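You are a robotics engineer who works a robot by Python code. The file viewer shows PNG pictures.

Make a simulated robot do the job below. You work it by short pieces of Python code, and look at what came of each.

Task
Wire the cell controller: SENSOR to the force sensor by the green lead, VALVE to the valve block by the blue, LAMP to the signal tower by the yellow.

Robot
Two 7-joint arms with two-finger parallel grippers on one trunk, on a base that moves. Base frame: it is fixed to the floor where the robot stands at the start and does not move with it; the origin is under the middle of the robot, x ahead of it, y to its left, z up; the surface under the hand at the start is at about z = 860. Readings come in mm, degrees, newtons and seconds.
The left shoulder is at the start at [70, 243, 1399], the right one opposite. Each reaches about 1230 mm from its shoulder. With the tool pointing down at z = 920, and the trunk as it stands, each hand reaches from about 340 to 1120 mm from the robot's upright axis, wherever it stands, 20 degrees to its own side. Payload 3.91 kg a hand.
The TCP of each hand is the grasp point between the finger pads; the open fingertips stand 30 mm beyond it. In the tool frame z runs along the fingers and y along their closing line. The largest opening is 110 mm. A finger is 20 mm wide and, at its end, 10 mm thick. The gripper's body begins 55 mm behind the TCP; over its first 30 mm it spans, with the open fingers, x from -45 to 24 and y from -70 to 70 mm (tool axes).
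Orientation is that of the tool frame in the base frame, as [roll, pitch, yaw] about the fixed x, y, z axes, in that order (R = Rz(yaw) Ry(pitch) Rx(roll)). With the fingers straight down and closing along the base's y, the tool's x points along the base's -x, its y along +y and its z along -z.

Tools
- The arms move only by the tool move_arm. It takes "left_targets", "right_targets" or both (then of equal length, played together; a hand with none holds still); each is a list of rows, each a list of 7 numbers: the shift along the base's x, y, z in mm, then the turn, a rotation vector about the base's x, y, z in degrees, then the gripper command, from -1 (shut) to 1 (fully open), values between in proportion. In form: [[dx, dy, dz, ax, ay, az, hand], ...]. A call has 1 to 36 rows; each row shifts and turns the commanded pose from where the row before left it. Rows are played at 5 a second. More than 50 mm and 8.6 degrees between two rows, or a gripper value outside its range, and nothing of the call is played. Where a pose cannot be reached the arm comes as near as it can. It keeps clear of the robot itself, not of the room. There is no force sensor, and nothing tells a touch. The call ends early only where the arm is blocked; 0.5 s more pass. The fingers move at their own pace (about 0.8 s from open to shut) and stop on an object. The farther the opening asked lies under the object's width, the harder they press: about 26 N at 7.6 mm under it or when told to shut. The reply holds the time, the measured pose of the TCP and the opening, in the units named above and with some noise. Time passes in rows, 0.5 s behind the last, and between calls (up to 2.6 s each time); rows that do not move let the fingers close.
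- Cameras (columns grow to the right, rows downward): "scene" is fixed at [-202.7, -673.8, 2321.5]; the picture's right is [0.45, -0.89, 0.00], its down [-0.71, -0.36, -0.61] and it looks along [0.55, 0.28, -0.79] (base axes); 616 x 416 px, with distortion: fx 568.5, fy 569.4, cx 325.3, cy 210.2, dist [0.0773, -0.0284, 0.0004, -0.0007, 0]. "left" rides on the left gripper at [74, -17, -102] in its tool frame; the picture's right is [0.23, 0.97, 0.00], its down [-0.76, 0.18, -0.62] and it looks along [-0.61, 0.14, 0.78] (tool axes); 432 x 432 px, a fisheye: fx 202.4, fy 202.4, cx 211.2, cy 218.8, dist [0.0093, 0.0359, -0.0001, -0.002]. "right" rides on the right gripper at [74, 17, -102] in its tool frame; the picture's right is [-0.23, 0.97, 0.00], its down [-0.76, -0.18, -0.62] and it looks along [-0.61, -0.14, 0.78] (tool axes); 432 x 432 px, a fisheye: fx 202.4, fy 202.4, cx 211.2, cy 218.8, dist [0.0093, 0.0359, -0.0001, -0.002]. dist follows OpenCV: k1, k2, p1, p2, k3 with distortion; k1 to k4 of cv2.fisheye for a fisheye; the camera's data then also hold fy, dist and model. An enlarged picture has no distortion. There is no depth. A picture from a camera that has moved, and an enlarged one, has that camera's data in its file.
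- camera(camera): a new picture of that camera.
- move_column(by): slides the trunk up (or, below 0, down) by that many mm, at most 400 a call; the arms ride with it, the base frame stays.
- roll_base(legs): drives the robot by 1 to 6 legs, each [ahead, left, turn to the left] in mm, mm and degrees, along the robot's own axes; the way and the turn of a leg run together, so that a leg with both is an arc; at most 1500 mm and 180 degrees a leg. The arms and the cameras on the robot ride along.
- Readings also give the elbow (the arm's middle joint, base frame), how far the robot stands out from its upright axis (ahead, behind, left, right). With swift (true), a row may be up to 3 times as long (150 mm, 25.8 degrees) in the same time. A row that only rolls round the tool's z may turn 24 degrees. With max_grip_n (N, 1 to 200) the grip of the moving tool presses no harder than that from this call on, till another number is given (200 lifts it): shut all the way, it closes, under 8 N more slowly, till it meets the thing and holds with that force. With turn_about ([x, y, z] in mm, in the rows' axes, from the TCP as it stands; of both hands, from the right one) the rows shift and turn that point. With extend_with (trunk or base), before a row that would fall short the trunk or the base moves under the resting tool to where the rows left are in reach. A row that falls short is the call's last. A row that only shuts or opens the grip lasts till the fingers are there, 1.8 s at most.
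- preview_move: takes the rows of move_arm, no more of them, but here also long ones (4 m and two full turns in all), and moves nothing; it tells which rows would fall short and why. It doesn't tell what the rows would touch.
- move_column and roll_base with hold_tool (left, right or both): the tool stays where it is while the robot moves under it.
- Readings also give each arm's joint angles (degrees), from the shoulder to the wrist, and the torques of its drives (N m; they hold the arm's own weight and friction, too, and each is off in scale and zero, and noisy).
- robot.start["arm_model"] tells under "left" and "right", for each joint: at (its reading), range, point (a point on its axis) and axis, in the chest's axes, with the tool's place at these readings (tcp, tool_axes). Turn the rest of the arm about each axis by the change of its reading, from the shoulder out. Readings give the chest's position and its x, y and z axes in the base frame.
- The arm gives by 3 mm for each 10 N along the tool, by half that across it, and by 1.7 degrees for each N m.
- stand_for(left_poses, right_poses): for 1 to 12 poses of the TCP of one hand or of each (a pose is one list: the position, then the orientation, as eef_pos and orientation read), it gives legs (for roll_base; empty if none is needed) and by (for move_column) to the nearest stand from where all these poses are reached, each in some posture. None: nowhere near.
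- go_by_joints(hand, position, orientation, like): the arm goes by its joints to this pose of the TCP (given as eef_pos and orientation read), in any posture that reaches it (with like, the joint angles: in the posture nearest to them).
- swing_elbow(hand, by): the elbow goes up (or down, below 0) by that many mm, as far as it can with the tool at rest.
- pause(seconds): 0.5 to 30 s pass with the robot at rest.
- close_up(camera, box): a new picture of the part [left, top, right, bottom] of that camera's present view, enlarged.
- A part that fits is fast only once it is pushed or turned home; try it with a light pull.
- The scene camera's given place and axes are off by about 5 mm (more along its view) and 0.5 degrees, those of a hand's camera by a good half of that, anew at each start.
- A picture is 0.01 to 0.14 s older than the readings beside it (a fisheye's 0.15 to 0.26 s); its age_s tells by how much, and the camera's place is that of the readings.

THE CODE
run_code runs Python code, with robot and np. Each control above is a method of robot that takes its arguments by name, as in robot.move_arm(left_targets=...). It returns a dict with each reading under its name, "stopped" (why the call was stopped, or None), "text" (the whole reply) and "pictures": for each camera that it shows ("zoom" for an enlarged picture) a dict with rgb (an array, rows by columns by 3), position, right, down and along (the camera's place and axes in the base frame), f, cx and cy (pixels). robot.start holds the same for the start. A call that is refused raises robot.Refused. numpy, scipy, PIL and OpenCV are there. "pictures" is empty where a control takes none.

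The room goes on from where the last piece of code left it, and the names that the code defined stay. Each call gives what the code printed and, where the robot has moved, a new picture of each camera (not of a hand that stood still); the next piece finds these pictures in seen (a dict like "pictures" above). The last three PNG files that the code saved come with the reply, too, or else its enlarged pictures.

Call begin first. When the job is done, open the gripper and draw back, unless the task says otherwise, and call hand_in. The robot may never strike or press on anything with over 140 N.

Request:
begin()

```text
The code runs in /workdir/runs/start0.
time: 0.0
left_eef_pos: [886.9, 31.4, 998.9]
left_orientation: [179.9, -0.1, 180.0]
left_width: 110.0
left_joint angles: [40.8, -0.7, -22.4, 77.7, 15.4, -115.2, 24.5]
left_joint torques: [42.72, -6.57, 2.31, 13.92, 0.34, 0.29, -0.46]
left_elbow: [450.0, 221.4, 1012.1]
right_eef_pos: [625.8, -567.9, 1269.4]
right_orientation: [180.0, -0.1, 180.0]
right_width: 109.7
right_joint angles: [48.5, 79.8, -36.0, 113.4, -91.5, 104.3, -150.0]
right_joint torques: [25.67, 28.21, 16.84, 2.45, -0.05, -0.48, 0.2]
right_elbow: [181.5, -771.6, 1344.0]
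trunk travel left (down, up): [-844.0, 96.0]
robot x, y, heading: [-1.1, -2.5, -0.1]
stands out: [951.0, 270.0, 310.0, 865.0]
chest position: [12.9, -6.2, 1397.2]
chest axes: [[1.0, 0.0, -0.0086], [0.0, 1.0, 0.0047], [0.0086, -0.0047, 1.0]]
at 0 s; pictures: scene, right, left
```

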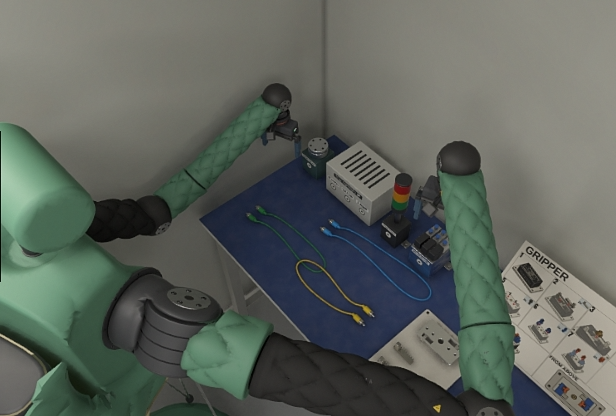

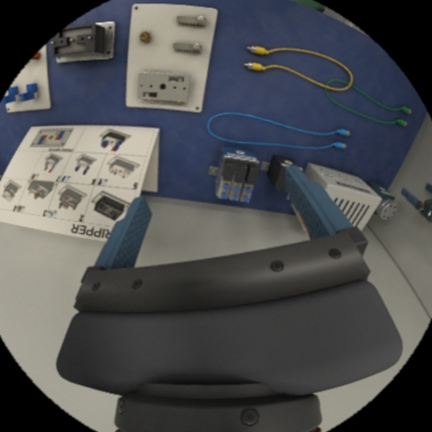

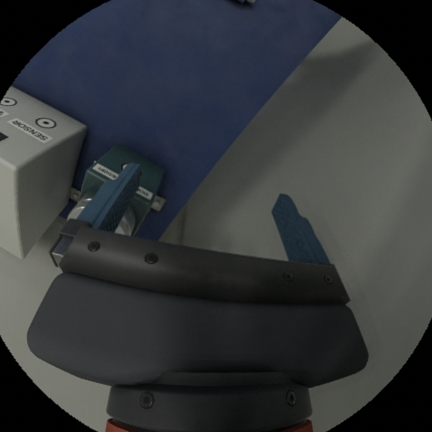

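```python
import json
from PIL import Image
print(robot.start.keys())
for k,v in robot.start['pictures'].items():
    print(k,{a:(b if a!='rgb' else b.shape) for a,b in v.items()})
print(robot.start['arm_model'])
r=robot.close_up(camera='scene',box=[280,120,470,280])
Image.fromarray(r['pictures']['zoom']['rgb']).save('a.png')
print(r['text'])
r=robot.close_up(camera='scene',box=[230,190,440,340])
Image.fromarray(r['pictures']['zoom']['rgb']).save('b.png')
r=robot.close_up(camera='right',box=[190,30,432,240])
Image.fromarray(r['pictures']['zoom']['rgb']).save('c.png')
print({a:(b if a!='rgb' else b.shape) for a,b in r['pictures']['zoom'].items()})
```

```text
dict_keys(['stopped', 'text', 'time', 'left_eef_pos', 'left_orientation', 'left_width', 'left_joint angles', 'left_joint torques', 'left_elbow', 'right_eef_pos', 'right_orientation', 'right_width', 'right_joint angles', 'right_joint torques', 'right_elbow', 'trunk travel left (down, up)', 'robot x, y, heading', 'stands out', 'chest position', 'chest axes', 'pictures', 'arm_model'])
scene {'position': array([-202.7, -673.8, 2321.5]), 'right': array([ 0.45 , -0.893,  0.   ]), 'down': array([-0.7068, -0.3561, -0.6113]), 'along': array([ 0.5459,  0.2751, -0.7914]), 'f': 568.5, 'cx': 325.3, 'cy': 210.2, 'fy': 569.4, 'dist': array([ 0.0773, -0.0284,  0.0004, -0.0007,  0.    ]), 'model': 'radial', 'age_s': 0.07, 'rgb': (416, 616, 3)}
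right {'position': array([ 553.3, -548.9, 1372.4]), 'right': array([2.283e-01, 9.736e-01, 7.000e-04]), 'down': array([ 0.7624, -0.1793,  0.6218]), 'along': array([ 0.6055, -0.1413, -0.7832]), 'f': 202.4, 'cx': 211.2, 'cy': 218.8, 'fy': 202.4, 'dist': array([ 0.0093,  0.0359, -0.0001, -0.002 ]), 'model': 'fisheye', 'age_s': 0.25, 'rgb': (432, 432, 3)}
left {'position': array([ 814.5,   14.4, 1101.9]), 'right': array([-0.2265,  0.974 ,  0.0029]), 'down': array([0.7623, 0.1753, 0.623 ]), 'along': array([ 0.6063,  0.1433, -0.7823]), 'f': 202.4, 'cx': 211.2, 'cy': 218.8, 'fy': 202.4, 'dist': array([ 0.0093,  0.0359, -0.0001, -0.002 ]), 'model': 'fisheye', 'age_s': 0.167, 'rgb': (432, 432, 3)}
{'left': {'at': [40.8, -0.75, -22.35, 77.74, 15.4, -115.22, 24.54], 'range': [[-66.0, 170.0], [-23.0, 147.0], [-147.0, 147.0], [2.0, 144.0], [-164.0, 164.0], [-115.0, 115.0], [-172.0, 172.0]], 'point': [[58.0, 162.4, 0.5], [58.0, 249.0, 0.1], [165.1, 246.3, -121.8], [440.6, 226.0, -383.3], [589.4, 168.9, -344.7], [866.3, 42.5, -194.5], [867.2, 42.1, -249.5]], 'axis': [[0.0, -1.0, 0.0047], [0.7513, 0.0031, 0.6599], [-0.6599, 0.0166, 0.7512], [-0.2937, -0.9259, -0.2375], [-0.8159, 0.3723, -0.4424], [-0.4154, -0.9096, 0.0006], [-0.0161, 0.008, 0.9998]], 'slides': [False, False, False, False, False, False, False], 'tcp': [869.4, 41.0, -384.5], 'tool_axes': [[-0.9999, 0.0001, -0.0161], [0.0002, 1.0, -0.008], [0.0161, -0.008, -0.9998]]}, 'right': {'at': [48.52, 79.85, -36.04, 113.4, -91.52, 104.28, -149.97], 'range': [[-66.0, 170.0], [-23.0, 147.0], [-147.0, 147.0], [2.0, 144.0], [-164.0, 164.0], [-115.0, 115.0], [-172.0, 172.0]], 'point': [[58.0, -149.3, 2.0], [58.0, -236.0, 2.4], [79.6, -395.7, -15.6], [165.8, -764.7, -49.1], [318.0, -718.9, -8.7], [601.5, -553.4, 77.9], [602.4, -553.9, 23.0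]], 'axis': [[0.0, -1.0, 0.0047], [-0.6559, -0.0035, -0.7549], [0.133, -0.9849, -0.111], [-0.2151, -0.138, 0.9668], [0.8351, 0.4873, 0.2553], [-0.5005, 0.8656, -0.0153], [0.0154, -0.0087, -0.9998]], 'slides': [False, False, False, False, False, False, False], 'tcp': [604.4, -555.1, -112.0], 'tool_axes': [[-0.9999, -0.0003, -0.0154], [-0.0002, 1.0, -0.0087], [0.0154, -0.0087, -0.9998]]}}
2.62 times; it has an f, cx and cy of its own
{'position': array([ 553.3, -548.9, 1372.4]), 'right': array([2.283e-01, 9.736e-01, 7.000e-04]), 'down': array([ 0.7624, -0.1793,  0.6218]), 'along': array([ 0.6055, -0.1413, -0.7832]), 'f': 187.1, 'cx': 30.6, 'cy': 401.0, 'age_s': 0.25, 'rgb': (432, 432, 3)}
at 0 s; pictures: a.png, b.png, c.png
```

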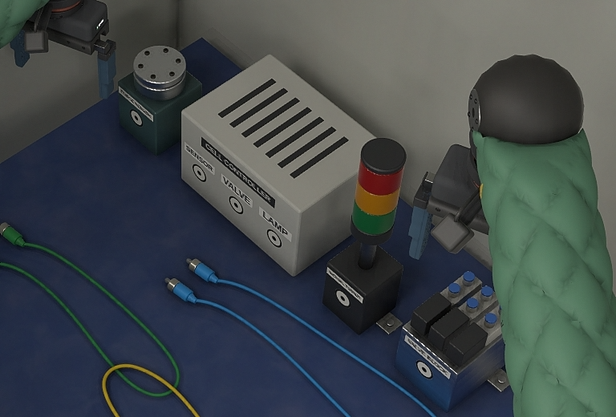

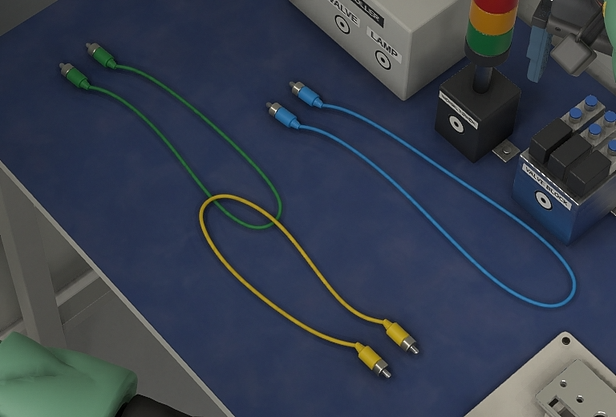

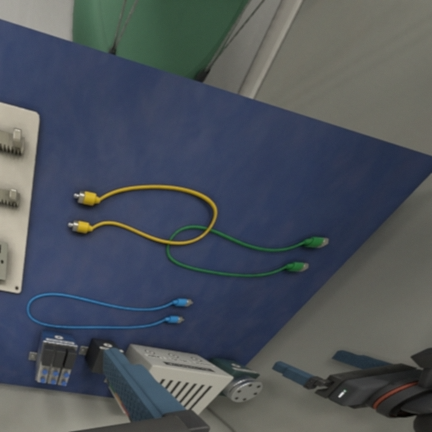

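```python
import cv2
from scipy.spatial.transform import Rotation as Rot
np.set_printoptions(precision=1,suppress=True,linewidth=150)
def Rc(p): return np.array([p['right'],p['down'],p['along']]).T
def ray(p,uv):
    uv=np.array(uv,float).reshape(-1,1,2)
    K=np.array([[p['f'],0,p['cx']],[0,p.get('fy',p['f']),p['cy']],[0,0,1.]])
    m=p.get('model')
    if m=='fisheye':
        x=(uv[:,0,0]-K[0,2])/K[0,0]; y=(uv[:,0,1]-K[1,2])/K[1,1]
        td=np.hypot(x,y); t=td.copy(); k=p['dist']
        for i in range(30):
            t=t-(t*(1+k[0]*t**2+k[1]*t**4+k[2]*t**6+k[3]*t**8)-td)/(1+3*k[0]*t**2+5*k[1]*t**4+7*k[2]*t**6+9*k[3]*t**8)
        s=np.sin(t)/np.maximum(td,1e-9)
        d=np.stack([x*s,y*s,np.cos(t)],1)
    else:
        n=cv2.undistortPoints(uv,K,np.array(p['dist']) if m else None).reshape(-1,2)
        d=np.c_[n,np.ones(len(n))]
    d=d@Rc(p).T
    d/=np.linalg.norm(d,axis=1)[:,None]
    return d[0] if len(d)==1 else d
def proj(p,X):
    X=np.array(X,float).reshape(-1,3)
    c=(X-p['position'])@Rc(p)
    K=np.array([[p['f'],0,p['cx']],[0,p.get('fy',p['f']),p['cy']],[0,0,1.]])
    m=p.get('model')
    if m=='fisheye':
        r=np.hypot(c[:,0],c[:,1]); t=np.arctan2(r,c[:,2]);k=p['dist']
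        td=t*(1+k[0]*t**2+k[1]*t**4+k[2]*t**6+k[3]*t**8)
        o=np.stack([K[0,0]*td*c[:,0]/r+K[0,2],K[1,1]*td*c[:,1]/r+K[1,2]],1)
    else:
        o=cv2.projectPoints(c,np.zeros(3),np.zeros(3),K,np.array(p['dist']) if m else None)[0].reshape(-1,2)
    return o[0] if len(o)==1 else o
def onz(p,uv,z):
    d=ray(p,uv); return p['position']+d*(z-p['position'][2])/d[2]
def tri(obs):
    A=np.zeros((3,3));b=np.zeros(3)
    L=[]
    for p,uv in obs:
        d=ray(p,uv);M=np.eye(3)-np.outer(d,d);A+=M;b+=M@p['position'];L.append((M,p['position']))
    X=np.linalg.solve(A,b)
    return X,[round(float(np.linalg.norm(M@(X-o))),2) for M,o in L]
def zoom(cam,box,name=None):
    p=robot.close_up(camera=cam,box=[int(b) for b in box])['pictures']['zoom']
    if name: Image.fromarray(p['rgb']).save(name)
    return p
za=zoom('scene',[280,120,470,280]); zb=zoom('scene',[230,190,440,340]); zc=zoom('right',[190,30,432,240])
for n,uv in dict(g1=(100,54),g2=(73,75),b1=(308,95),b2=(283,115),y1=(400,335),y2=(372,359),gl=(255,228),yl=(222,197),bl=(565,300)).items():
    print(n,onz(zb,uv,867))
for n,uv in dict(g1=(296,267),g2=(316,242),b1=(174,320),b2=(181,303),y1=(80,227),y2=(87,198)).items():
    print(n,onz(zc,uv,867))
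for n,uv in dict(cl=(182,180),cr=(295,275),tl=(323,305),tr=(360,334),fl=(120,128),fr=(157,154),vl=(397,374),vr=(450,415),corner=(202,38)).items():
    print(n,onz(za,uv,860))
s=robot.start['pictures']['scene']
print(onz(s,(200,218),860),onz(s,(331,135),860),onz(s,(318,362),860))
print(tri([(zb,(100,54)),(zc,(296,267))]),tri([(zb,(400,335)),(zc,(80,227))]))
```

```text
g1 [709.4  20.6 867. ]
g2 [669.2  32.6 867. ]
b1 [ 764.9 -220.5  867. ]
b2 [ 727.2 -207.7  867. ]
y1 [ 534.9 -437.8  867. ]
y2 [ 497.6 -423.6  867. ]
gl [ 581.4 -247.6  867. ]
yl [ 600.1 -197.7  867. ]
bl [ 648.5 -573.7  867. ]
g1 [711.1  14.4 867. ]
g2 [671.2  28.1 867. ]
b1 [ 769.7 -221.   867. ]
b2 [ 731.  -213.6  867. ]
y1 [ 537.2 -444.   867. ]
y2 [ 500.3 -428.7  867. ]
cl [ 886.7 -129.5  860. ]
cr [ 814.2 -319.8  860. ]
tl [ 788.6 -367.9  860. ]
tr [ 769.8 -423.5  860. ]
fl [929.5 -16.8 860. ]
fr [911.3 -80.9 860. ]
vl [ 737.5 -483.2  860. ]
vr [ 713.4 -557.2  860. ]
corner [1127.6  -39.6  860. ]
[596.8 178.3 860. ] [1120.8  -29.9  860. ] [ 338.1 -379.4  860. ]
(array([714.2,  24.3, 858.6]), [0.48, 0.48]) (array([ 537.3, -439.8,  861.2]), [2.92, 2.92])
at 0 s; pictures: 005_zoom.png, 006_zoom.png, 007_zoom.png
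```

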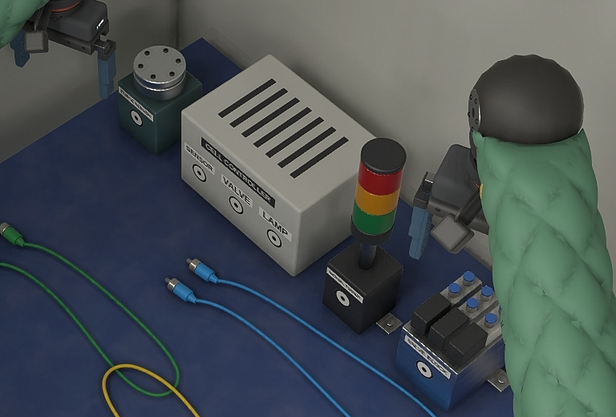

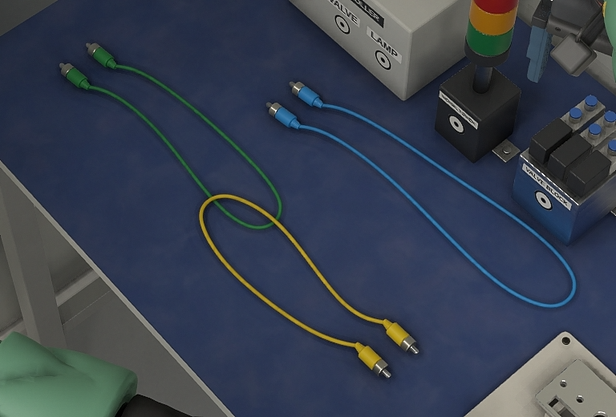

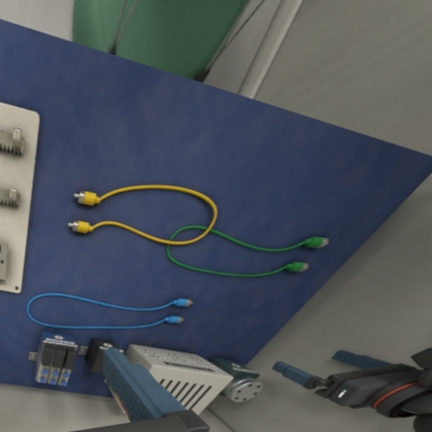

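```python
PSI=-21.5
def ax(psi): 
    a=np.radians(psi); return np.array([np.cos(a),np.sin(a),0]),np.array([-np.sin(a),np.cos(a),0])
U,V=ax(PSI); Z=np.array([0,0,1.])
TB=np.array([U,V,Z]).T
def B(u,v,z): return TB@np.array([u,v,z],float)
def T(X): return np.array(X)@TB
def RT(yaw,tilt,roll=0):
    f,l=ax(PSI+yaw); t=np.radians(tilt)
    z=f*np.sin(t)-Z*np.cos(t); x=-f*np.cos(t)-Z*np.sin(t)
    R=np.array([x,np.cross(z,x),z]).T
    return Rot.from_rotvec(f*np.radians(roll)).as_matrix()@R
def eul(R): return Rot.from_matrix(R).as_euler('xyz',degrees=True)
last=robot.start
def pose(h,r=None):
    r=r or last
    return np.array(r[h+'_eef_pos'],float),Rot.from_euler('xyz',r[h+'_orientation'],degrees=True).as_matrix()
grip={'left':1.0,'right':1.0}
def gw(w): return w/55.-1
def rows(h,wps,step=35,ang=7,g=None,start=None):
    p,R=start or pose(h); out=[]
    g=grip[h] if g is None else g
    for P,Q in wps:
        Q=R if Q is None else Q
        d=np.array(P)-p; rv=Rot.from_matrix(Q@R.T).as_rotvec(degrees=True)
        n=int(max(1,np.ceil(np.linalg.norm(d)/step),np.ceil(np.linalg.norm(rv)/ang)))
        out+=[[*map(float,d/n),*map(float,rv/n),float(g)]]*n
        p,R=np.array(P),Q
    return out
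def show(h=None):
    for k in ([h] if h else ['left','right']):
        p,R=pose(k)
        f=-R[:,0]+R[:,2]*0; l=R[:,1]
        yaw=np.degrees(np.arctan2(-T(l)[0],T(l)[1])); fw,_=ax(PSI+yaw)
        tilt=np.degrees(np.arctan2(R[:,2]@fw,-R[2,2]))
        print(k,'uvz',T(p),'yaw %.1f tilt %.1f roll %.1f'%(yaw,tilt,np.degrees(np.arcsin(l[2]))),'w',last[k+'_width'],'q',np.array(last[k+'_joint angles']),'elb',T(last[k+'_elbow']))
def play(h,rw,**kw):
    global last
    for i in range(0,len(rw),36):
        last=robot.move_arm(**{h+'_targets':rw[i:i+36]},**kw)
        if last['stopped']:
            print('STOPPED',last['stopped']); break
    grip[h]=rw[-1][6]
    return last
def go(h,wps,step=35,ang=7,g=None,**kw):
    r=play(h,rows(h,wps,step,ang,g),**kw); show(h); return r
def prev(h,wps,start=None):
    r=robot.preview_move(**{h+'_targets':rows(h,wps,48,8.4)}); print(r['text'])
prev('left',[(B(790,330,1060),RT(10,10)),(B(760,250,1000),RT(0,25))])
prev('right',[(B(720,-220,1200),RT(10,10)),(B(740,-120,1000),RT(0,25))])
show()
```

```text
every row is in reach
every row is in reach
left uvz [813.7 354.3 998.9] yaw 21.5 tilt -0.1 roll 0.1 w 110.0 q [  40.8   -0.7  -22.4   77.7   15.4 -115.2   24.5] elb [ 337.5  370.9 1012.1]
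right uvz [ 790.4 -299.  1269.4] yaw 21.5 tilt -0.1 roll 0.0 w 109.7 q [  48.5   79.8  -36.   113.4  -91.5  104.3 -150. ] elb [ 451.7 -651.4 1344. ]
at 0 s; pictures: scene
```

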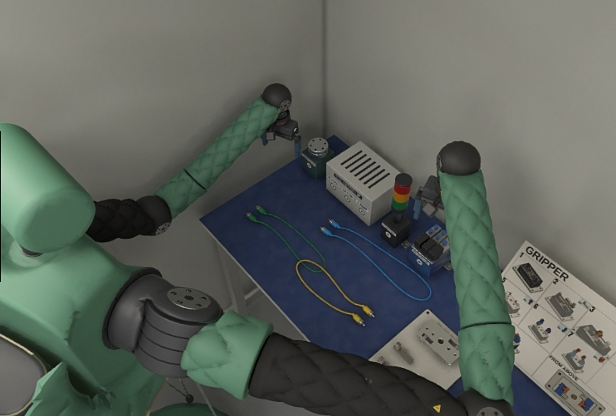

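```python
s=seen['scene']
im=s['rgb'].astype(float); im=np.clip((im/255)**0.6*255,0,255).astype(np.uint8)
Image.fromarray(im).resize((1232,832),Image.LANCZOS).save('a.png')
for n,k in (('b.png','left'),('c.png','right')):
    im=robot.start['pictures'][k]['rgb'].astype(float); im=np.clip((im/255)**0.7*255,0,255).astype(np.uint8)
    Image.fromarray(im).resize((864,864),Image.LANCZOS).save(n)
for uv in [(324,10),(326,120)]:
    d=T(ray(s,uv)); o=T(s['position'])
    for u in (1080,1150,1250): print(o+d*(u-o[0])/d[0])
```

```text
[1080.   448.9 1318.8]
[1150.   527.7 1250.1]
[1250.   640.3 1152. ]
[1080.   439.3  877.1]
[1150.   517.5  778.1]
[1250.   629.1  636.7]
at 0 s; pictures: a.png, b.png, c.png
```

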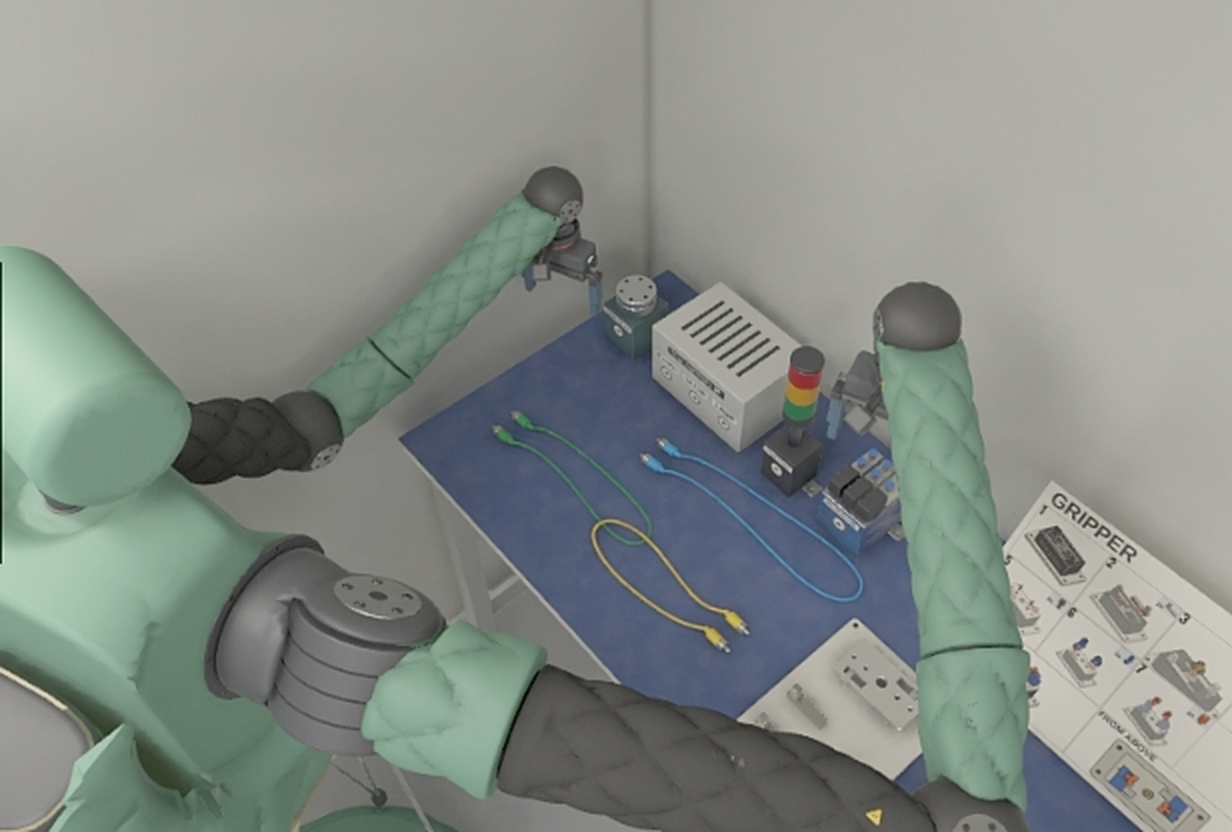

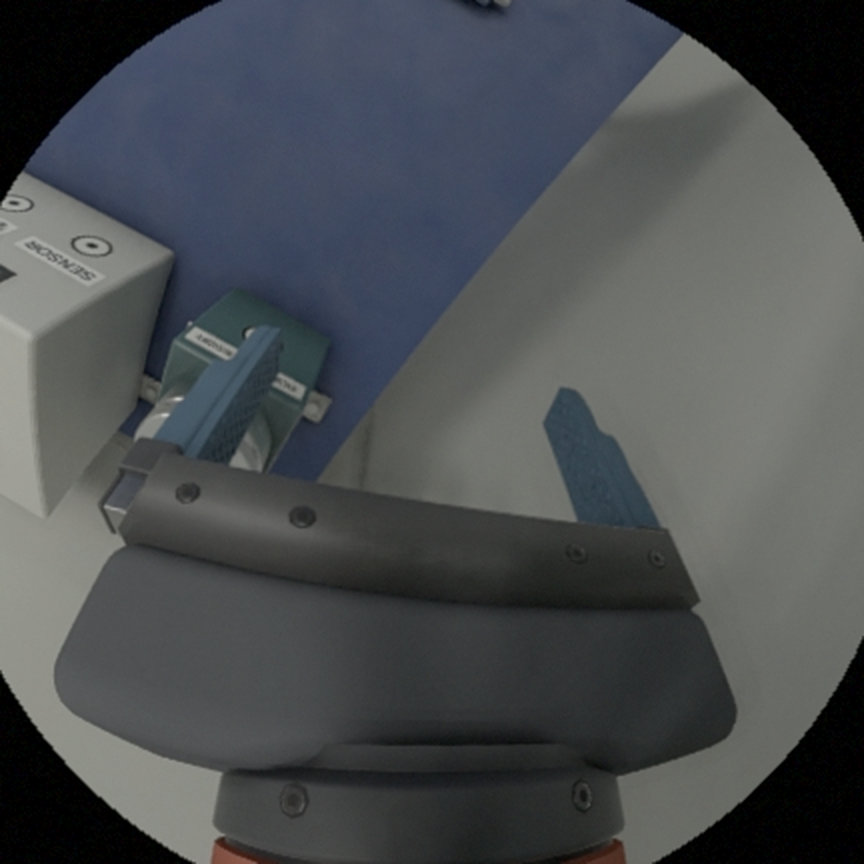

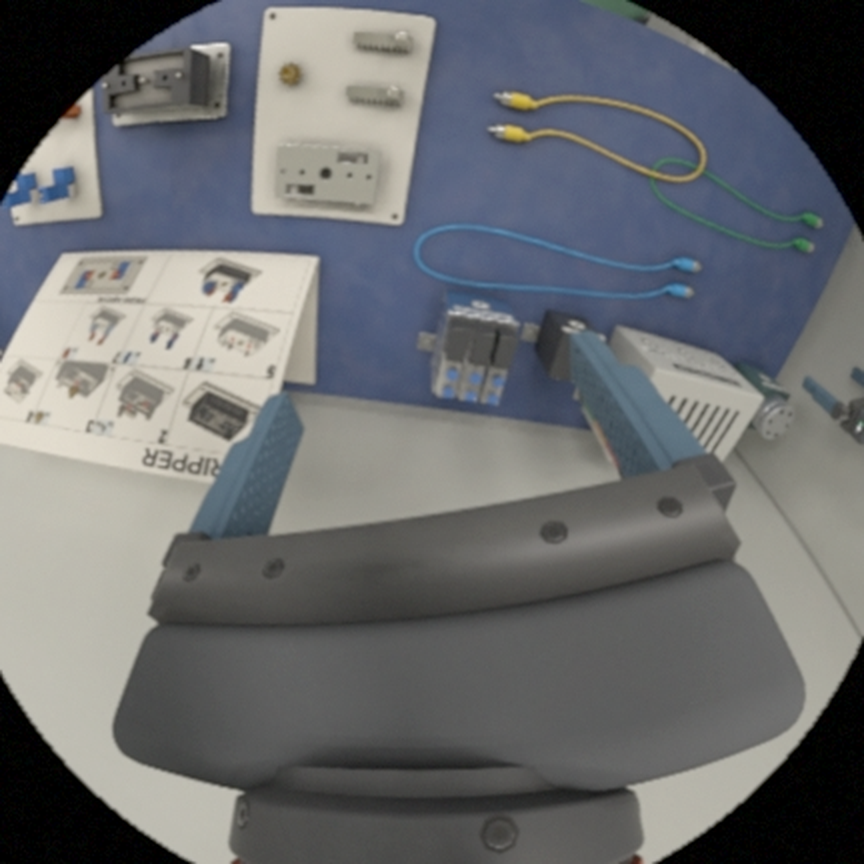

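```python
P0=robot.start['pictures']
A=np.zeros((2,2));b=np.zeros(2)
for p,uv in [(P0['scene'],(325,80)),(P0['right'],(400,268)),(P0['left'],(183,222))]:
    d=T(ray(p,uv))[:2];d/=np.linalg.norm(d);M=np.eye(2)-np.outer(d,d);A+=M;b+=M@T(p['position'])[:2]
print('corner',np.linalg.solve(A,b))
go('left',[(B(790,320,1040),RT(15,8))])
```

```text
corner [1083.5  448.1]
left uvz [ 788.   319.2 1038.8] yaw 14.9 tilt 7.8 roll -0.1 w 110.0 q [  38.     0.2  -25.1   89.    14.9 -114.9   22.1] elb [314.3 369.5 994.1]
at 1 s; pictures: scene, left
```

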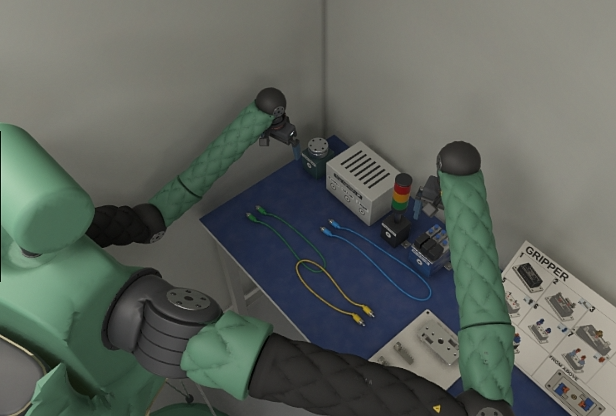

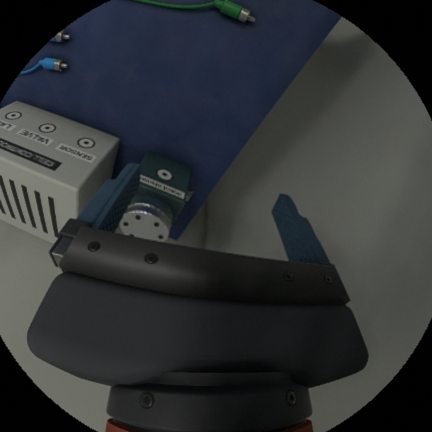

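```python
last=robot.roll_base(legs=[[-55,-140,0]]); print(last['text'])
go('left',[(B(740,200,1180),RT(15,15))])
```

```text
time: 2.8
left_eef_pos: [795.7, -126.4, 1038.8]
left_orientation: [-179.8, 7.9, 173.7]
left_width: 110.0
left_joint angles: [37.9, 0.4, -25.0, 89.1, 15.0, -114.9, 22.0]
left_joint torques: [40.06, -7.63, 4.75, 14.38, 0.4, 0.36, -0.16]
left_elbow: [373.5, 89.8, 994.4]
right_eef_pos: [573.9, -702.4, 1270.2]
right_orientation: [-180.0, -0.1, -179.8]
right_width: 109.7
right_joint angles: [48.7, 79.5, -36.0, 113.4, -91.6, 104.6, -149.8]
right_joint torques: [25.84, 27.46, 17.45, 1.86, -0.01, -0.21, 0.47]
right_elbow: [124.7, -911.7, 1343.0]
trunk travel left (down, up): [-844.0, 96.0]
robot x, y, heading: [-52.3, -140.8, 0.0]
stands out: [893.0, 270.0, 315.0, 863.0]
chest position: [-42.6, -145.2, 1398.2]
chest axes: [[1.0, 0.0027, -0.0089], [-0.0027, 1.0, 0.0031], [0.009, -0.0031, 1.0]]
STOPPED stopped in row 5 (left hand): the arm was blocked; the commanded pose is now the measured one
left uvz [ 739.8  194.6 1173.5] yaw 15.1 tilt 15.1 roll 0.2 w 110.0 q [  49.8   16.9  -38.8  102.5   38.7 -115.6   40.8] elb [ 314.3  381.  1085.6]
at 5 s; pictures: scene, right, left
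```

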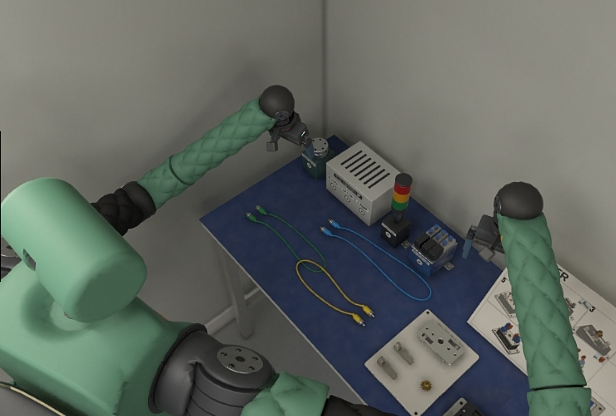

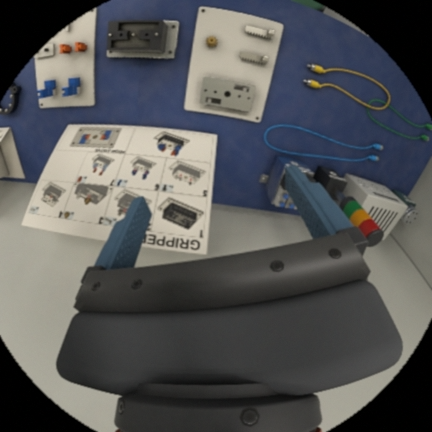

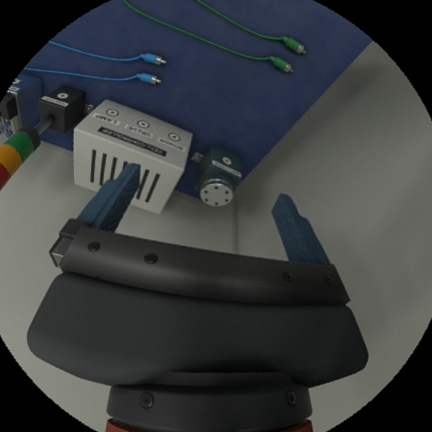

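```python
print(last['text'])
last=robot.roll_base(legs=[[-30,-75,0]]); print(last['text']); show()
s=seen['scene']
print('tower top',T(tri([(s,(403,180)),(seen['right'],(376,238))])[0]))
print('card corner',T(tri([(s,(526,240)),(seen['right'],(207,254))])[0]))
```

```text
time: 4.5
left_eef_pos: [759.6, -90.1, 1173.5]
left_orientation: [179.8, 15.1, 173.5]
left_width: 110.0
left_joint angles: [49.8, 16.9, -38.8, 102.5, 38.7, -115.6, 40.8]
left_joint torques: [41.05, -1.15, 12.21, 11.57, 0.1, 0.41, -0.39]
left_elbow: [432.1, 239.3, 1085.6]
right_eef_pos: [574.7, -704.7, 1270.0]
right_orientation: [179.9, -0.1, -179.8]
right_width: 109.7
right_joint angles: [48.5, 79.7, -36.1, 113.3, -91.6, 104.4, -150.0]
right_joint torques: [26.39, 27.44, 17.38, 2.73, 0.08, -0.54, 0.36]
right_elbow: [126.4, -908.9, 1346.9]
left joints allow a turn about the tool's z of: [230.0, -130.0]
trunk travel left (down, up): [-845.0, 95.0]
robot x, y, heading: [-52.2, -140.3, 0.0]
stands out: [845.0, 270.0, 462.0, 865.0]
chest position: [-43.4, -147.0, 1399.2]
chest axes: [[1.0, 0.0035, -0.0081], [-0.0035, 1.0, 0.0042], [0.0081, -0.0042, 1.0]]
stopped in row 5 (left hand): the arm was blocked; the commanded pose is now the measured one
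time: 6.4
left_eef_pos: [727.9, -165.4, 1174.9]
left_orientation: [179.8, 15.1, 173.2]
left_width: 110.0
left_joint angles: [49.8, 16.9, -38.7, 102.6, 38.7, -115.7, 40.8]
left_joint torques: [39.45, -0.07, 10.44, 10.06, 0.07, 0.3, -0.26]
left_elbow: [399.9, 165.6, 1084.2]
right_eef_pos: [542.0, -779.2, 1269.1]
right_orientation: [179.9, 0.0, -179.9]
right_width: 109.7
right_joint angles: [48.5, 79.7, -36.1, 113.3, -91.5, 104.3, -149.9]
right_joint torques: [26.01, 28.16, 16.49, 2.44, -0.03, -0.54, 0.2]
right_elbow: [93.8, -984.3, 1343.3]
trunk travel left (down, up): [-845.0, 95.0]
robot x, y, heading: [-87.5, -215.9, 0.3]
stands out: [844.0, 270.0, 461.0, 866.0]
chest position: [-74.7, -222.2, 1398.5]
chest axes: [[1.0, 0.0016, -0.0078], [-0.0016, 1.0, 0.0053], [0.0078, -0.0052, 1.0]]
left uvz [ 737.9  112.9 1174.9] yaw 14.8 tilt 15.1 roll 0.2 w 110.0 q [  49.8   16.9  -38.7  102.6   38.7 -115.7   40.8] elb [ 311.4  300.6 1084.2]
right uvz [ 789.9 -526.3 1269.1] yaw 21.6 tilt 0.0 roll 0.1 w 109.7 q [  48.5   79.7  -36.1  113.3  -91.5  104.3 -149.9] elb [ 448.  -881.4 1343.3]
tower top [ 901.2  -79.9 1132.7]
card corner [ 984.5 -423.4 1132. ]
at 6 s; pictures: scene, right, left
```

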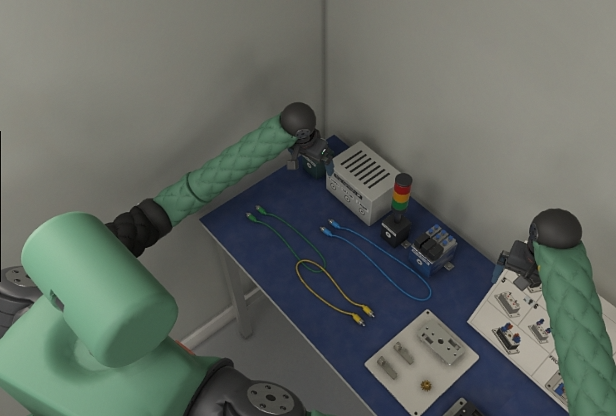

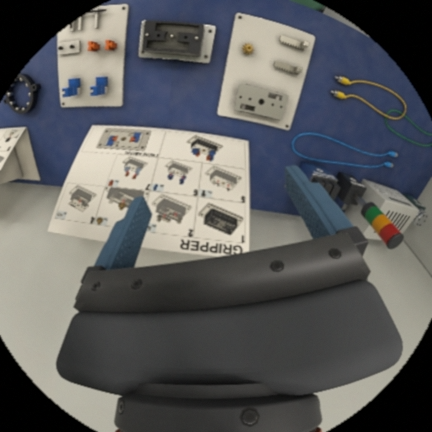

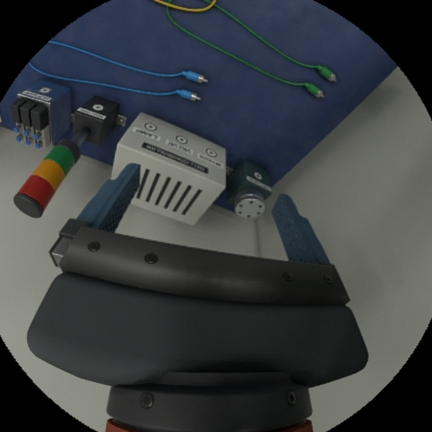

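```python
last=robot.move_column(by=70)
last=robot.roll_base(legs=[[0,0,-21.8]]); print(last['text']); show()
AM=robot.start['arm_model']
def fk(h,q,r=None):
    r=r or last
    m=AM[h]; R=np.eye(3); t=np.zeros(3); pts=[]
    for i in range(7):
        p=np.array(m['point'][i]); a=np.array(m['axis'][i]); a=a/np.linalg.norm(a)
        pts.append(R@p+t)
        Ri=Rot.from_rotvec(a*np.radians(q[i]-m['at'][i])).as_matrix()
        t=t+R@(p-Ri@p); R=R@Ri
    C=np.array(r['chest axes']).T; c=np.array(r['chest position'])
    return C@(R@np.array(m['tcp'])+t)+c, C@R@np.array(m['tool_axes']).T, np.array(pts)@C.T+c
for h in ('left','right'):
    p,R,pts=fk(h,last[h+'_joint angles']); print(p,pose(h)[0],eul(R),last[h+'_orientation']); print(T(pts))
```

```text
time: 9.5
left_eef_pos: [690.0, -471.2, 1243.8]
left_orientation: [-180.0, 15.1, 151.4]
left_width: 110.0
left_joint angles: [49.6, 16.9, -38.6, 102.6, 38.6, -115.7, 40.7]
left_joint torques: [42.12, 0.49, 11.29, 10.64, -0.07, 0.25, -0.24]
left_elbow: [507.6, -45.1, 1154.9]
right_eef_pos: [285.6, -971.2, 1340.6]
right_orientation: [-180.0, -0.2, 158.3]
right_width: 109.7
right_joint angles: [48.3, 79.7, -36.0, 113.4, -91.6, 104.2, -149.9]
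right_joint torques: [24.9, 26.89, 17.18, 2.09, 0.09, -0.44, 0.35]
right_elbow: [-210.7, -994.0, 1413.6]
trunk travel left (down, up): [-915.0, 25.0]
robot x, y, heading: [-87.6, -217.0, -21.7]
stands out: [846.0, 270.0, 463.0, 863.0]
chest position: [-73.7, -223.7, 1469.2]
chest axes: [[0.9278, -0.3729, -0.009], [0.3729, 0.9279, 0.0031], [0.0072, -0.0062, 1.0]]
left uvz [ 814.7 -185.5 1243.8] yaw -7.1 tilt 15.1 roll -0.0 w 110.0 q [  49.6   16.9  -38.6  102.6   38.6 -115.7   40.7] elb [ 488.8  144.1 1154.9]
right uvz [ 621.7 -798.9 1340.6] yaw -0.2 tilt -0.2 roll -0.0 w 109.7 q [  48.3   79.7  -36.   113.4  -91.6  104.2 -149.9] elb [  168.3 -1002.1  1413.6]
[ 684.5 -462.9 1250.5] [ 690.  -471.2 1243.8] [-179.8   15.5  151.5] [-180.0, 15.1, 151.4]
[[  72.5  -73.1 1469.7]
 [  73.1   13.5 1469.5]
 [ 191.7   59.6 1368.8]
 [ 492.   145.1 1151.5]
 [ 598.    47.  1229.1]
 [ 756.1 -173.1 1433.6]
 [ 770.7 -175.  1380.6]]
[ 280.2 -962.6 1347.7] [ 285.6 -971.2 1340.6] [-179.8    0.3  158.1] [-180.0, -0.2, 158.3]
[[   70.4  -384.9  1470.2]
 [   69.8  -471.6  1470.3]
 [   90.4  -631.3  1451.3]
 [  174.3 -1000.5  1414.9]
 [  327.2  -955.7  1453.7]
 [  612.6  -792.1  1537.7]
 [  612.9  -792.3  1482.8]]
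at 9 s; pictures: scene, right, left
```

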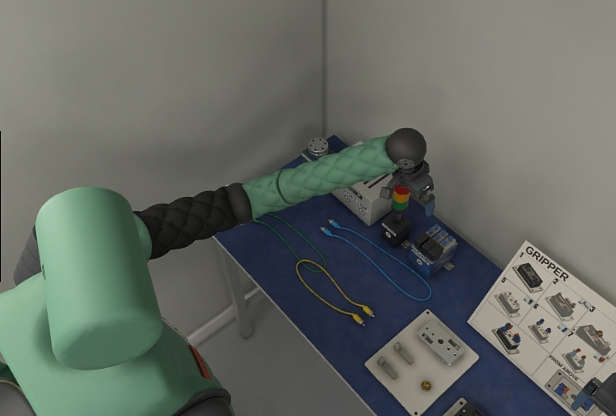

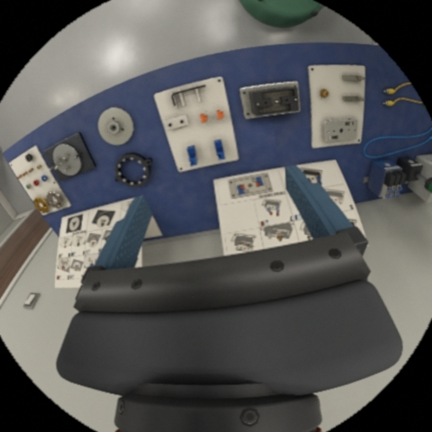

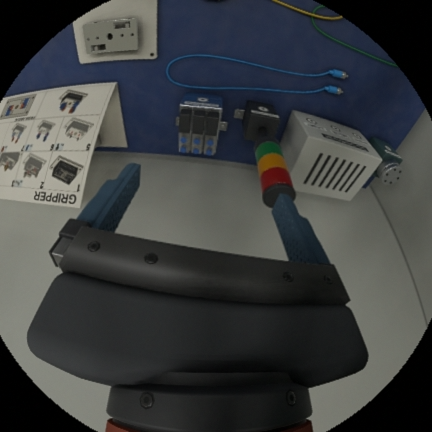

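```python
def gosafe(h,wps,chunk=3,step=35,ang=7,g=None,lim=300):
    rw=rows(h,wps,step,ang,g)
    for i in range(0,len(rw),chunk):
        r=play(h,rw[i:i+chunk])
        e=T(r[h+'_elbow'])
        if r['stopped'] or e[1]>lim or e[2]<950:
            print('halt',i,e); show(h); return False
    show(h); return True
prev('left',[(B(740,-60,1230),RT(0,30)),(B(740,100,1100),RT(0,30))])
gosafe('left',[(B(740,-60,1230),RT(0,30)),(B(740,100,1100),RT(0,30))])
```

```text
every row is in reach
halt 3 [ 379.   360.3 1198.4]
left uvz [ 737.3  -33.3 1210.3] yaw 0.2 tilt 30.0 roll 0.3 w 110.0 q [ 44.8  43.4 -46.  122.   39.9 -96.9  54.8] elb [ 379.   360.3 1198.4]
at 13 s; pictures: scene, left
```

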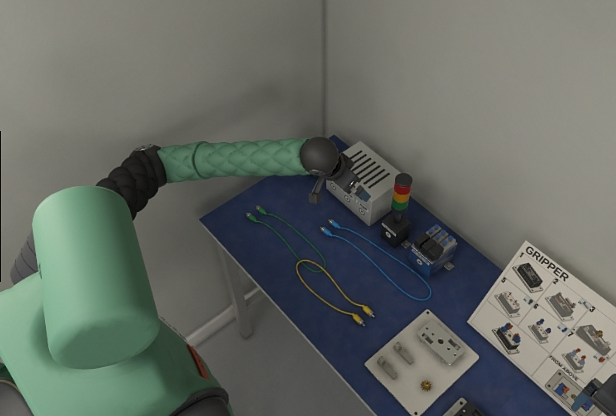

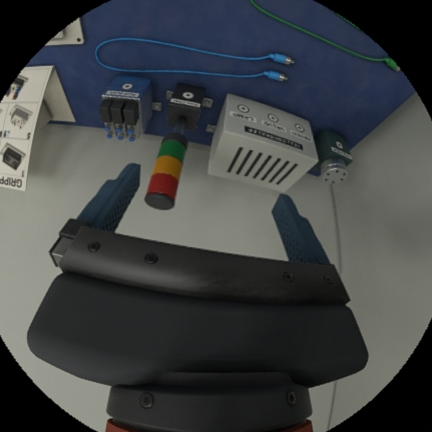

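```python
last=robot.swing_elbow(hand='left',by=-120); print(last['text'][-300:]); show('left')
from scipy.optimize import least_squares
def ik(h,P,R,q0,ez=None,r=None):
    lo,hi=np.array(AM[h]['range']).T
    def f(q):
        p,Q,pts=fk(h,q,r)
        e=[*(p-P),*(Rot.from_matrix(Q@R.T).as_rotvec(degrees=True)*5)]
        e+= list((q-q0)*0.003)
        if ez is not None: e.append((T(pts[3])[1]-ez)*0.02)
        return e
    s=least_squares(f,np.clip(q0,lo+1,hi-1),bounds=(lo,hi))
    p,Q,pts=fk(h,s.x,r)
    return s.x,np.linalg.norm(s.fun[:6]),T(pts[3])
q0=np.array(last['left_joint angles'])
for nm,P,R in [('g1',B(654,281,890),RT(90,25)),('g2',B(613,275,890),RT(90,25)),('b1',B(794,75,890),RT(90,25)),('y2',B(620,-213,890),RT(-90,25)),('fs',B(830,290,920),RT(0,25)),('fs-',B(770,290,960),RT(0,25)),('vb',B(820,-220,920),RT(0,25)),('surv',B(720,150,1000),RT(0,25))]:
    for ev in (50,150,250):
        print(nm,ev,*ik('left',P,R,q0,ev))
```

```text
6]
right_elbow: [-208.8, -994.2, 1411.8]
trunk travel left (down, up): [-915.0, 25.0]
robot x, y, heading: [-87.5, -217.0, -21.7]
stands out: [761.0, 270.0, 579.0, 863.0]
chest position: [-77.9, -222.9, 1468.9]
chest axes: [[0.9279, -0.3727, -0.0073], [0.3727, 0.9279, 0.003], [0.0057, -0.0055, 1.0]]
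left uvz [ 736.9  -33.7 1210.3] yaw 0.0 tilt 29.9 roll 0.1 w 110.0 q [  31.7   29.   -26.4  122.    27.6 -107.5   38.4] elb [ 352.1  257.5 1079.8]
g1 50 [  9.3   2.9  18.1  98.3 -24.3 -99.   66.2] 0.00010949109113443661 [191.8  50.2 942.6]
g1 150 [   6.7   14.4    7.4   98.3  -11.8 -102.9   78.5] 0.00010134962397054947 [167.8 150.1 954.3]
g1 250 [   6.3   26.5   -3.9   98.3    1.7 -104.1   91.8] 0.00011365907757094877 [161.1 250.  990.7]
g2 50 [   4.9    2.9   17.9  103.4  -23.  -100.1   66.5] 0.0001022339911301981 [151.   50.2 934.8]
g2 150 [   2.2   14.3    8.1  103.4  -11.3 -103.9   78.8] 0.00010140185780428312 [127.7 150.1 948.2]
g2 250 [   1.6   26.3   -2.2  103.4    1.3 -105.    92.1] 0.0001160224482399623 [121.6 250.  984.8]
b1 50 [  21.7    4.7   -7.1   82.4  -18.6 -105.1   90.5] 0.0001428193677934549 [303.1  50.2 981.8]
b1 150 [  24.8   16.5  -22.7   82.4   -0.7 -107.3  104. ] 0.00016005941895478508 [ 321.1  150.  1009.5]
b1 250 [  33.9   29.   -44.8   82.4   21.4 -104.4  120.6] 0.000278869193481234 [ 363.6  249.5 1080.9]
y2 50 [  7.1   5.5 -20.5 103.9  31.1 -97.6 -61.9] 0.00023879584661715768 [171.   50.3 938.2]
y2 150 [ 13.   17.1 -32.8 103.9  41.7 -89.4 -50.7] 0.00022840825337214774 [218.3 150.2 966.7]
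y2 250 [ 25.1  29.3 -52.1 103.9  53.  -76.2 -38.5] 0.00023384815245339067 [ 298.1  249.9 1039.1]
fs 50 [ 24.4   2.4  29.   83.4   2.1 -83.9 -28.9] 0.00024817534244266277 [321.9  50.5 991.4]
fs 150 [ 19.7  14.   14.6  83.4  14.8 -82.  -15.5] 0.0001808739204476453 [280.2 150.3 989.4]
fs 250 [ 18.   26.3   0.2  83.4  26.6 -77.2  -2.8] 0.0001564156709236041 [ 256.1  250.2 1019.4]
fs- 50 [ 19.5   2.3  29.   94.8   4.5 -91.1 -28.3] 0.00021103019880301029 [280.6  50.5 971.7]
fs- 150 [ 14.6  13.8  17.2  94.8  15.9 -88.7 -15.1] 0.00016002716943856672 [236.4 150.3 972.4]
fs- 250 [ 12.   25.9   5.7  94.8  26.4 -83.9  -2.7] 0.00014173988321863936 [ 208.   250.2 1002.3]
vb 50 [ 25.4   6.4 -33.7  87.3   5.4 -84.4  33.6] 8.18711435359618e-05 [329.5  50.1 995.4]
vb 150 [ 37.1  18.2 -54.9  87.3  20.6 -80.4  51. ] 0.00017469003218208571 [ 403.4  149.7 1065.3]
vb 250 [ 60.   25.2 -89.2  87.4  38.6 -68.3  72.7] 0.019594614363626358 [ 508.4  205.9 1217.6]
surv 50 [ 10.6   3.3  13.2 110.    6.2 -96.7 -11. ] 0.00013020929875114944 [204.6  50.3 945.8]
surv 150 [  8.8  14.6   4.5 110.   15.1 -94.4   1.1] 0.00011092380122024259 [187.1 150.2 958.4]
surv 250 [  8.8  26.6  -4.9 110.   23.6 -90.1  13.3] 0.00010191821992599079 [182.3 250.1 995.3]
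at 14 s; pictures: scene
```

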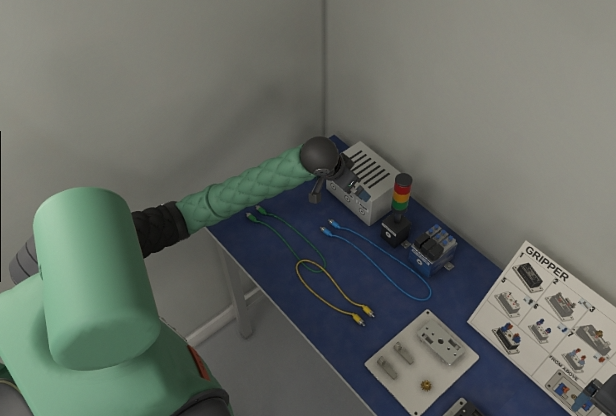

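```python
def gosafe(h,wps,chunk=2,step=30,ang=6,g=None,lim=270,verbose=False):
    global last
    rw=rows(h,wps,step,ang,g)
    if h=='right': chunk=12
    for i in range(0,len(rw),chunk):
        r=play(h,rw[i:i+chunk])
        e=T(r[h+'_elbow'])
        if verbose: print(e)
        if r['stopped']:
            print('halt',i,e); show(h); return False
        if h=='left' and e[1]>lim:
            last=robot.swing_elbow(hand='left',by=-50); e2=T(last['left_elbow']); print('elbow',e,'->',e2)
            if e2[1]>lim+20: show(h); return False
    show(h); return True
gosafe('left',[(B(740,-20,1120),RT(0,30)),(B(760,100,1020),RT(0,30))],verbose=True)
```

```text
[ 324.7  263.4 1065.1]
[ 302.6  272.6 1055.4]
elbow [ 302.6  272.6 1055.4] -> [ 280.5  188.8 1005. ]
[ 255.9  213.  1003.2]
[ 234.7  233.6 1003.1]
[ 215.7  246.6 1004.5]
left uvz [ 761.8   99.4 1023. ] yaw 0.2 tilt 29.9 roll 0.3 w 110.0 q [ 13.1  27.2 -11.3 110.   21.3 -86.5  19.2] elb [ 215.7  246.6 1004.5]
at 21 s; pictures: scene, left
```

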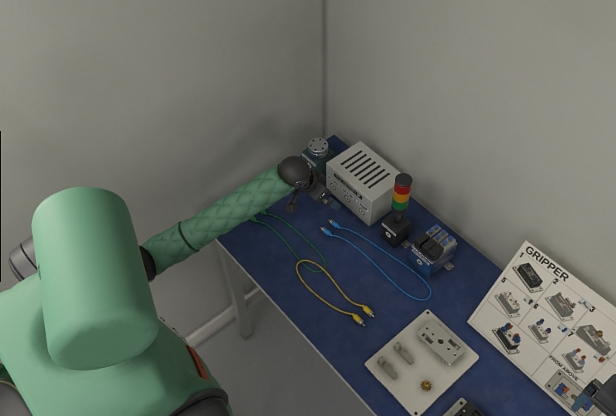

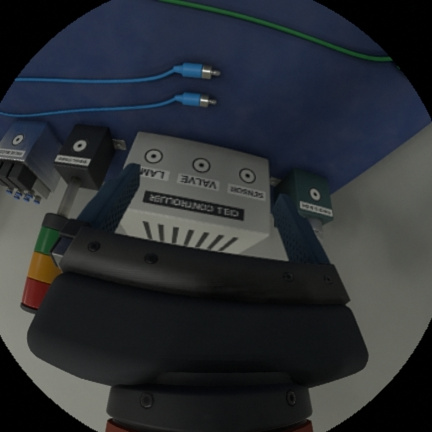

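```python
def save(p,name,k=2,gam=0.8):
    im=np.clip((p['rgb']/255.)**gam*255,0,255).astype(np.uint8)
    Image.fromarray(im).resize((im.shape[1]*k,im.shape[0]*k),Image.BICUBIC).save(name)
def zat(cam,uv,half=36):
    W,H=(616,416) if cam=='scene' else (432,432)
    x=int(np.clip(round(uv[0]),half,W-half)); y=int(np.clip(round(uv[1]),half,H-half))
    return zoom(cam,[x-half,y-half,x+half,y+half])
z1=zat('left',(198,86)); save(z1,'a.png')
z2=zat('left',(225,172)); save(z2,'b.png')
z3=zat('left',(312,195)); save(z3,'c.png')
for z in (z1,z2,z3): print(z['f'],z['cx'],z['cy'],z['along'])
```

```text
756.2 281.3 822.8 [ 0.9 -0.2 -0.4]
1114.5 132.7 491.6 [ 0.9 -0.2 -0.4]
893.0 -296.3 343.5 [ 0.9 -0.2 -0.4]
at 21 s; pictures: a.png, b.png, c.png
```

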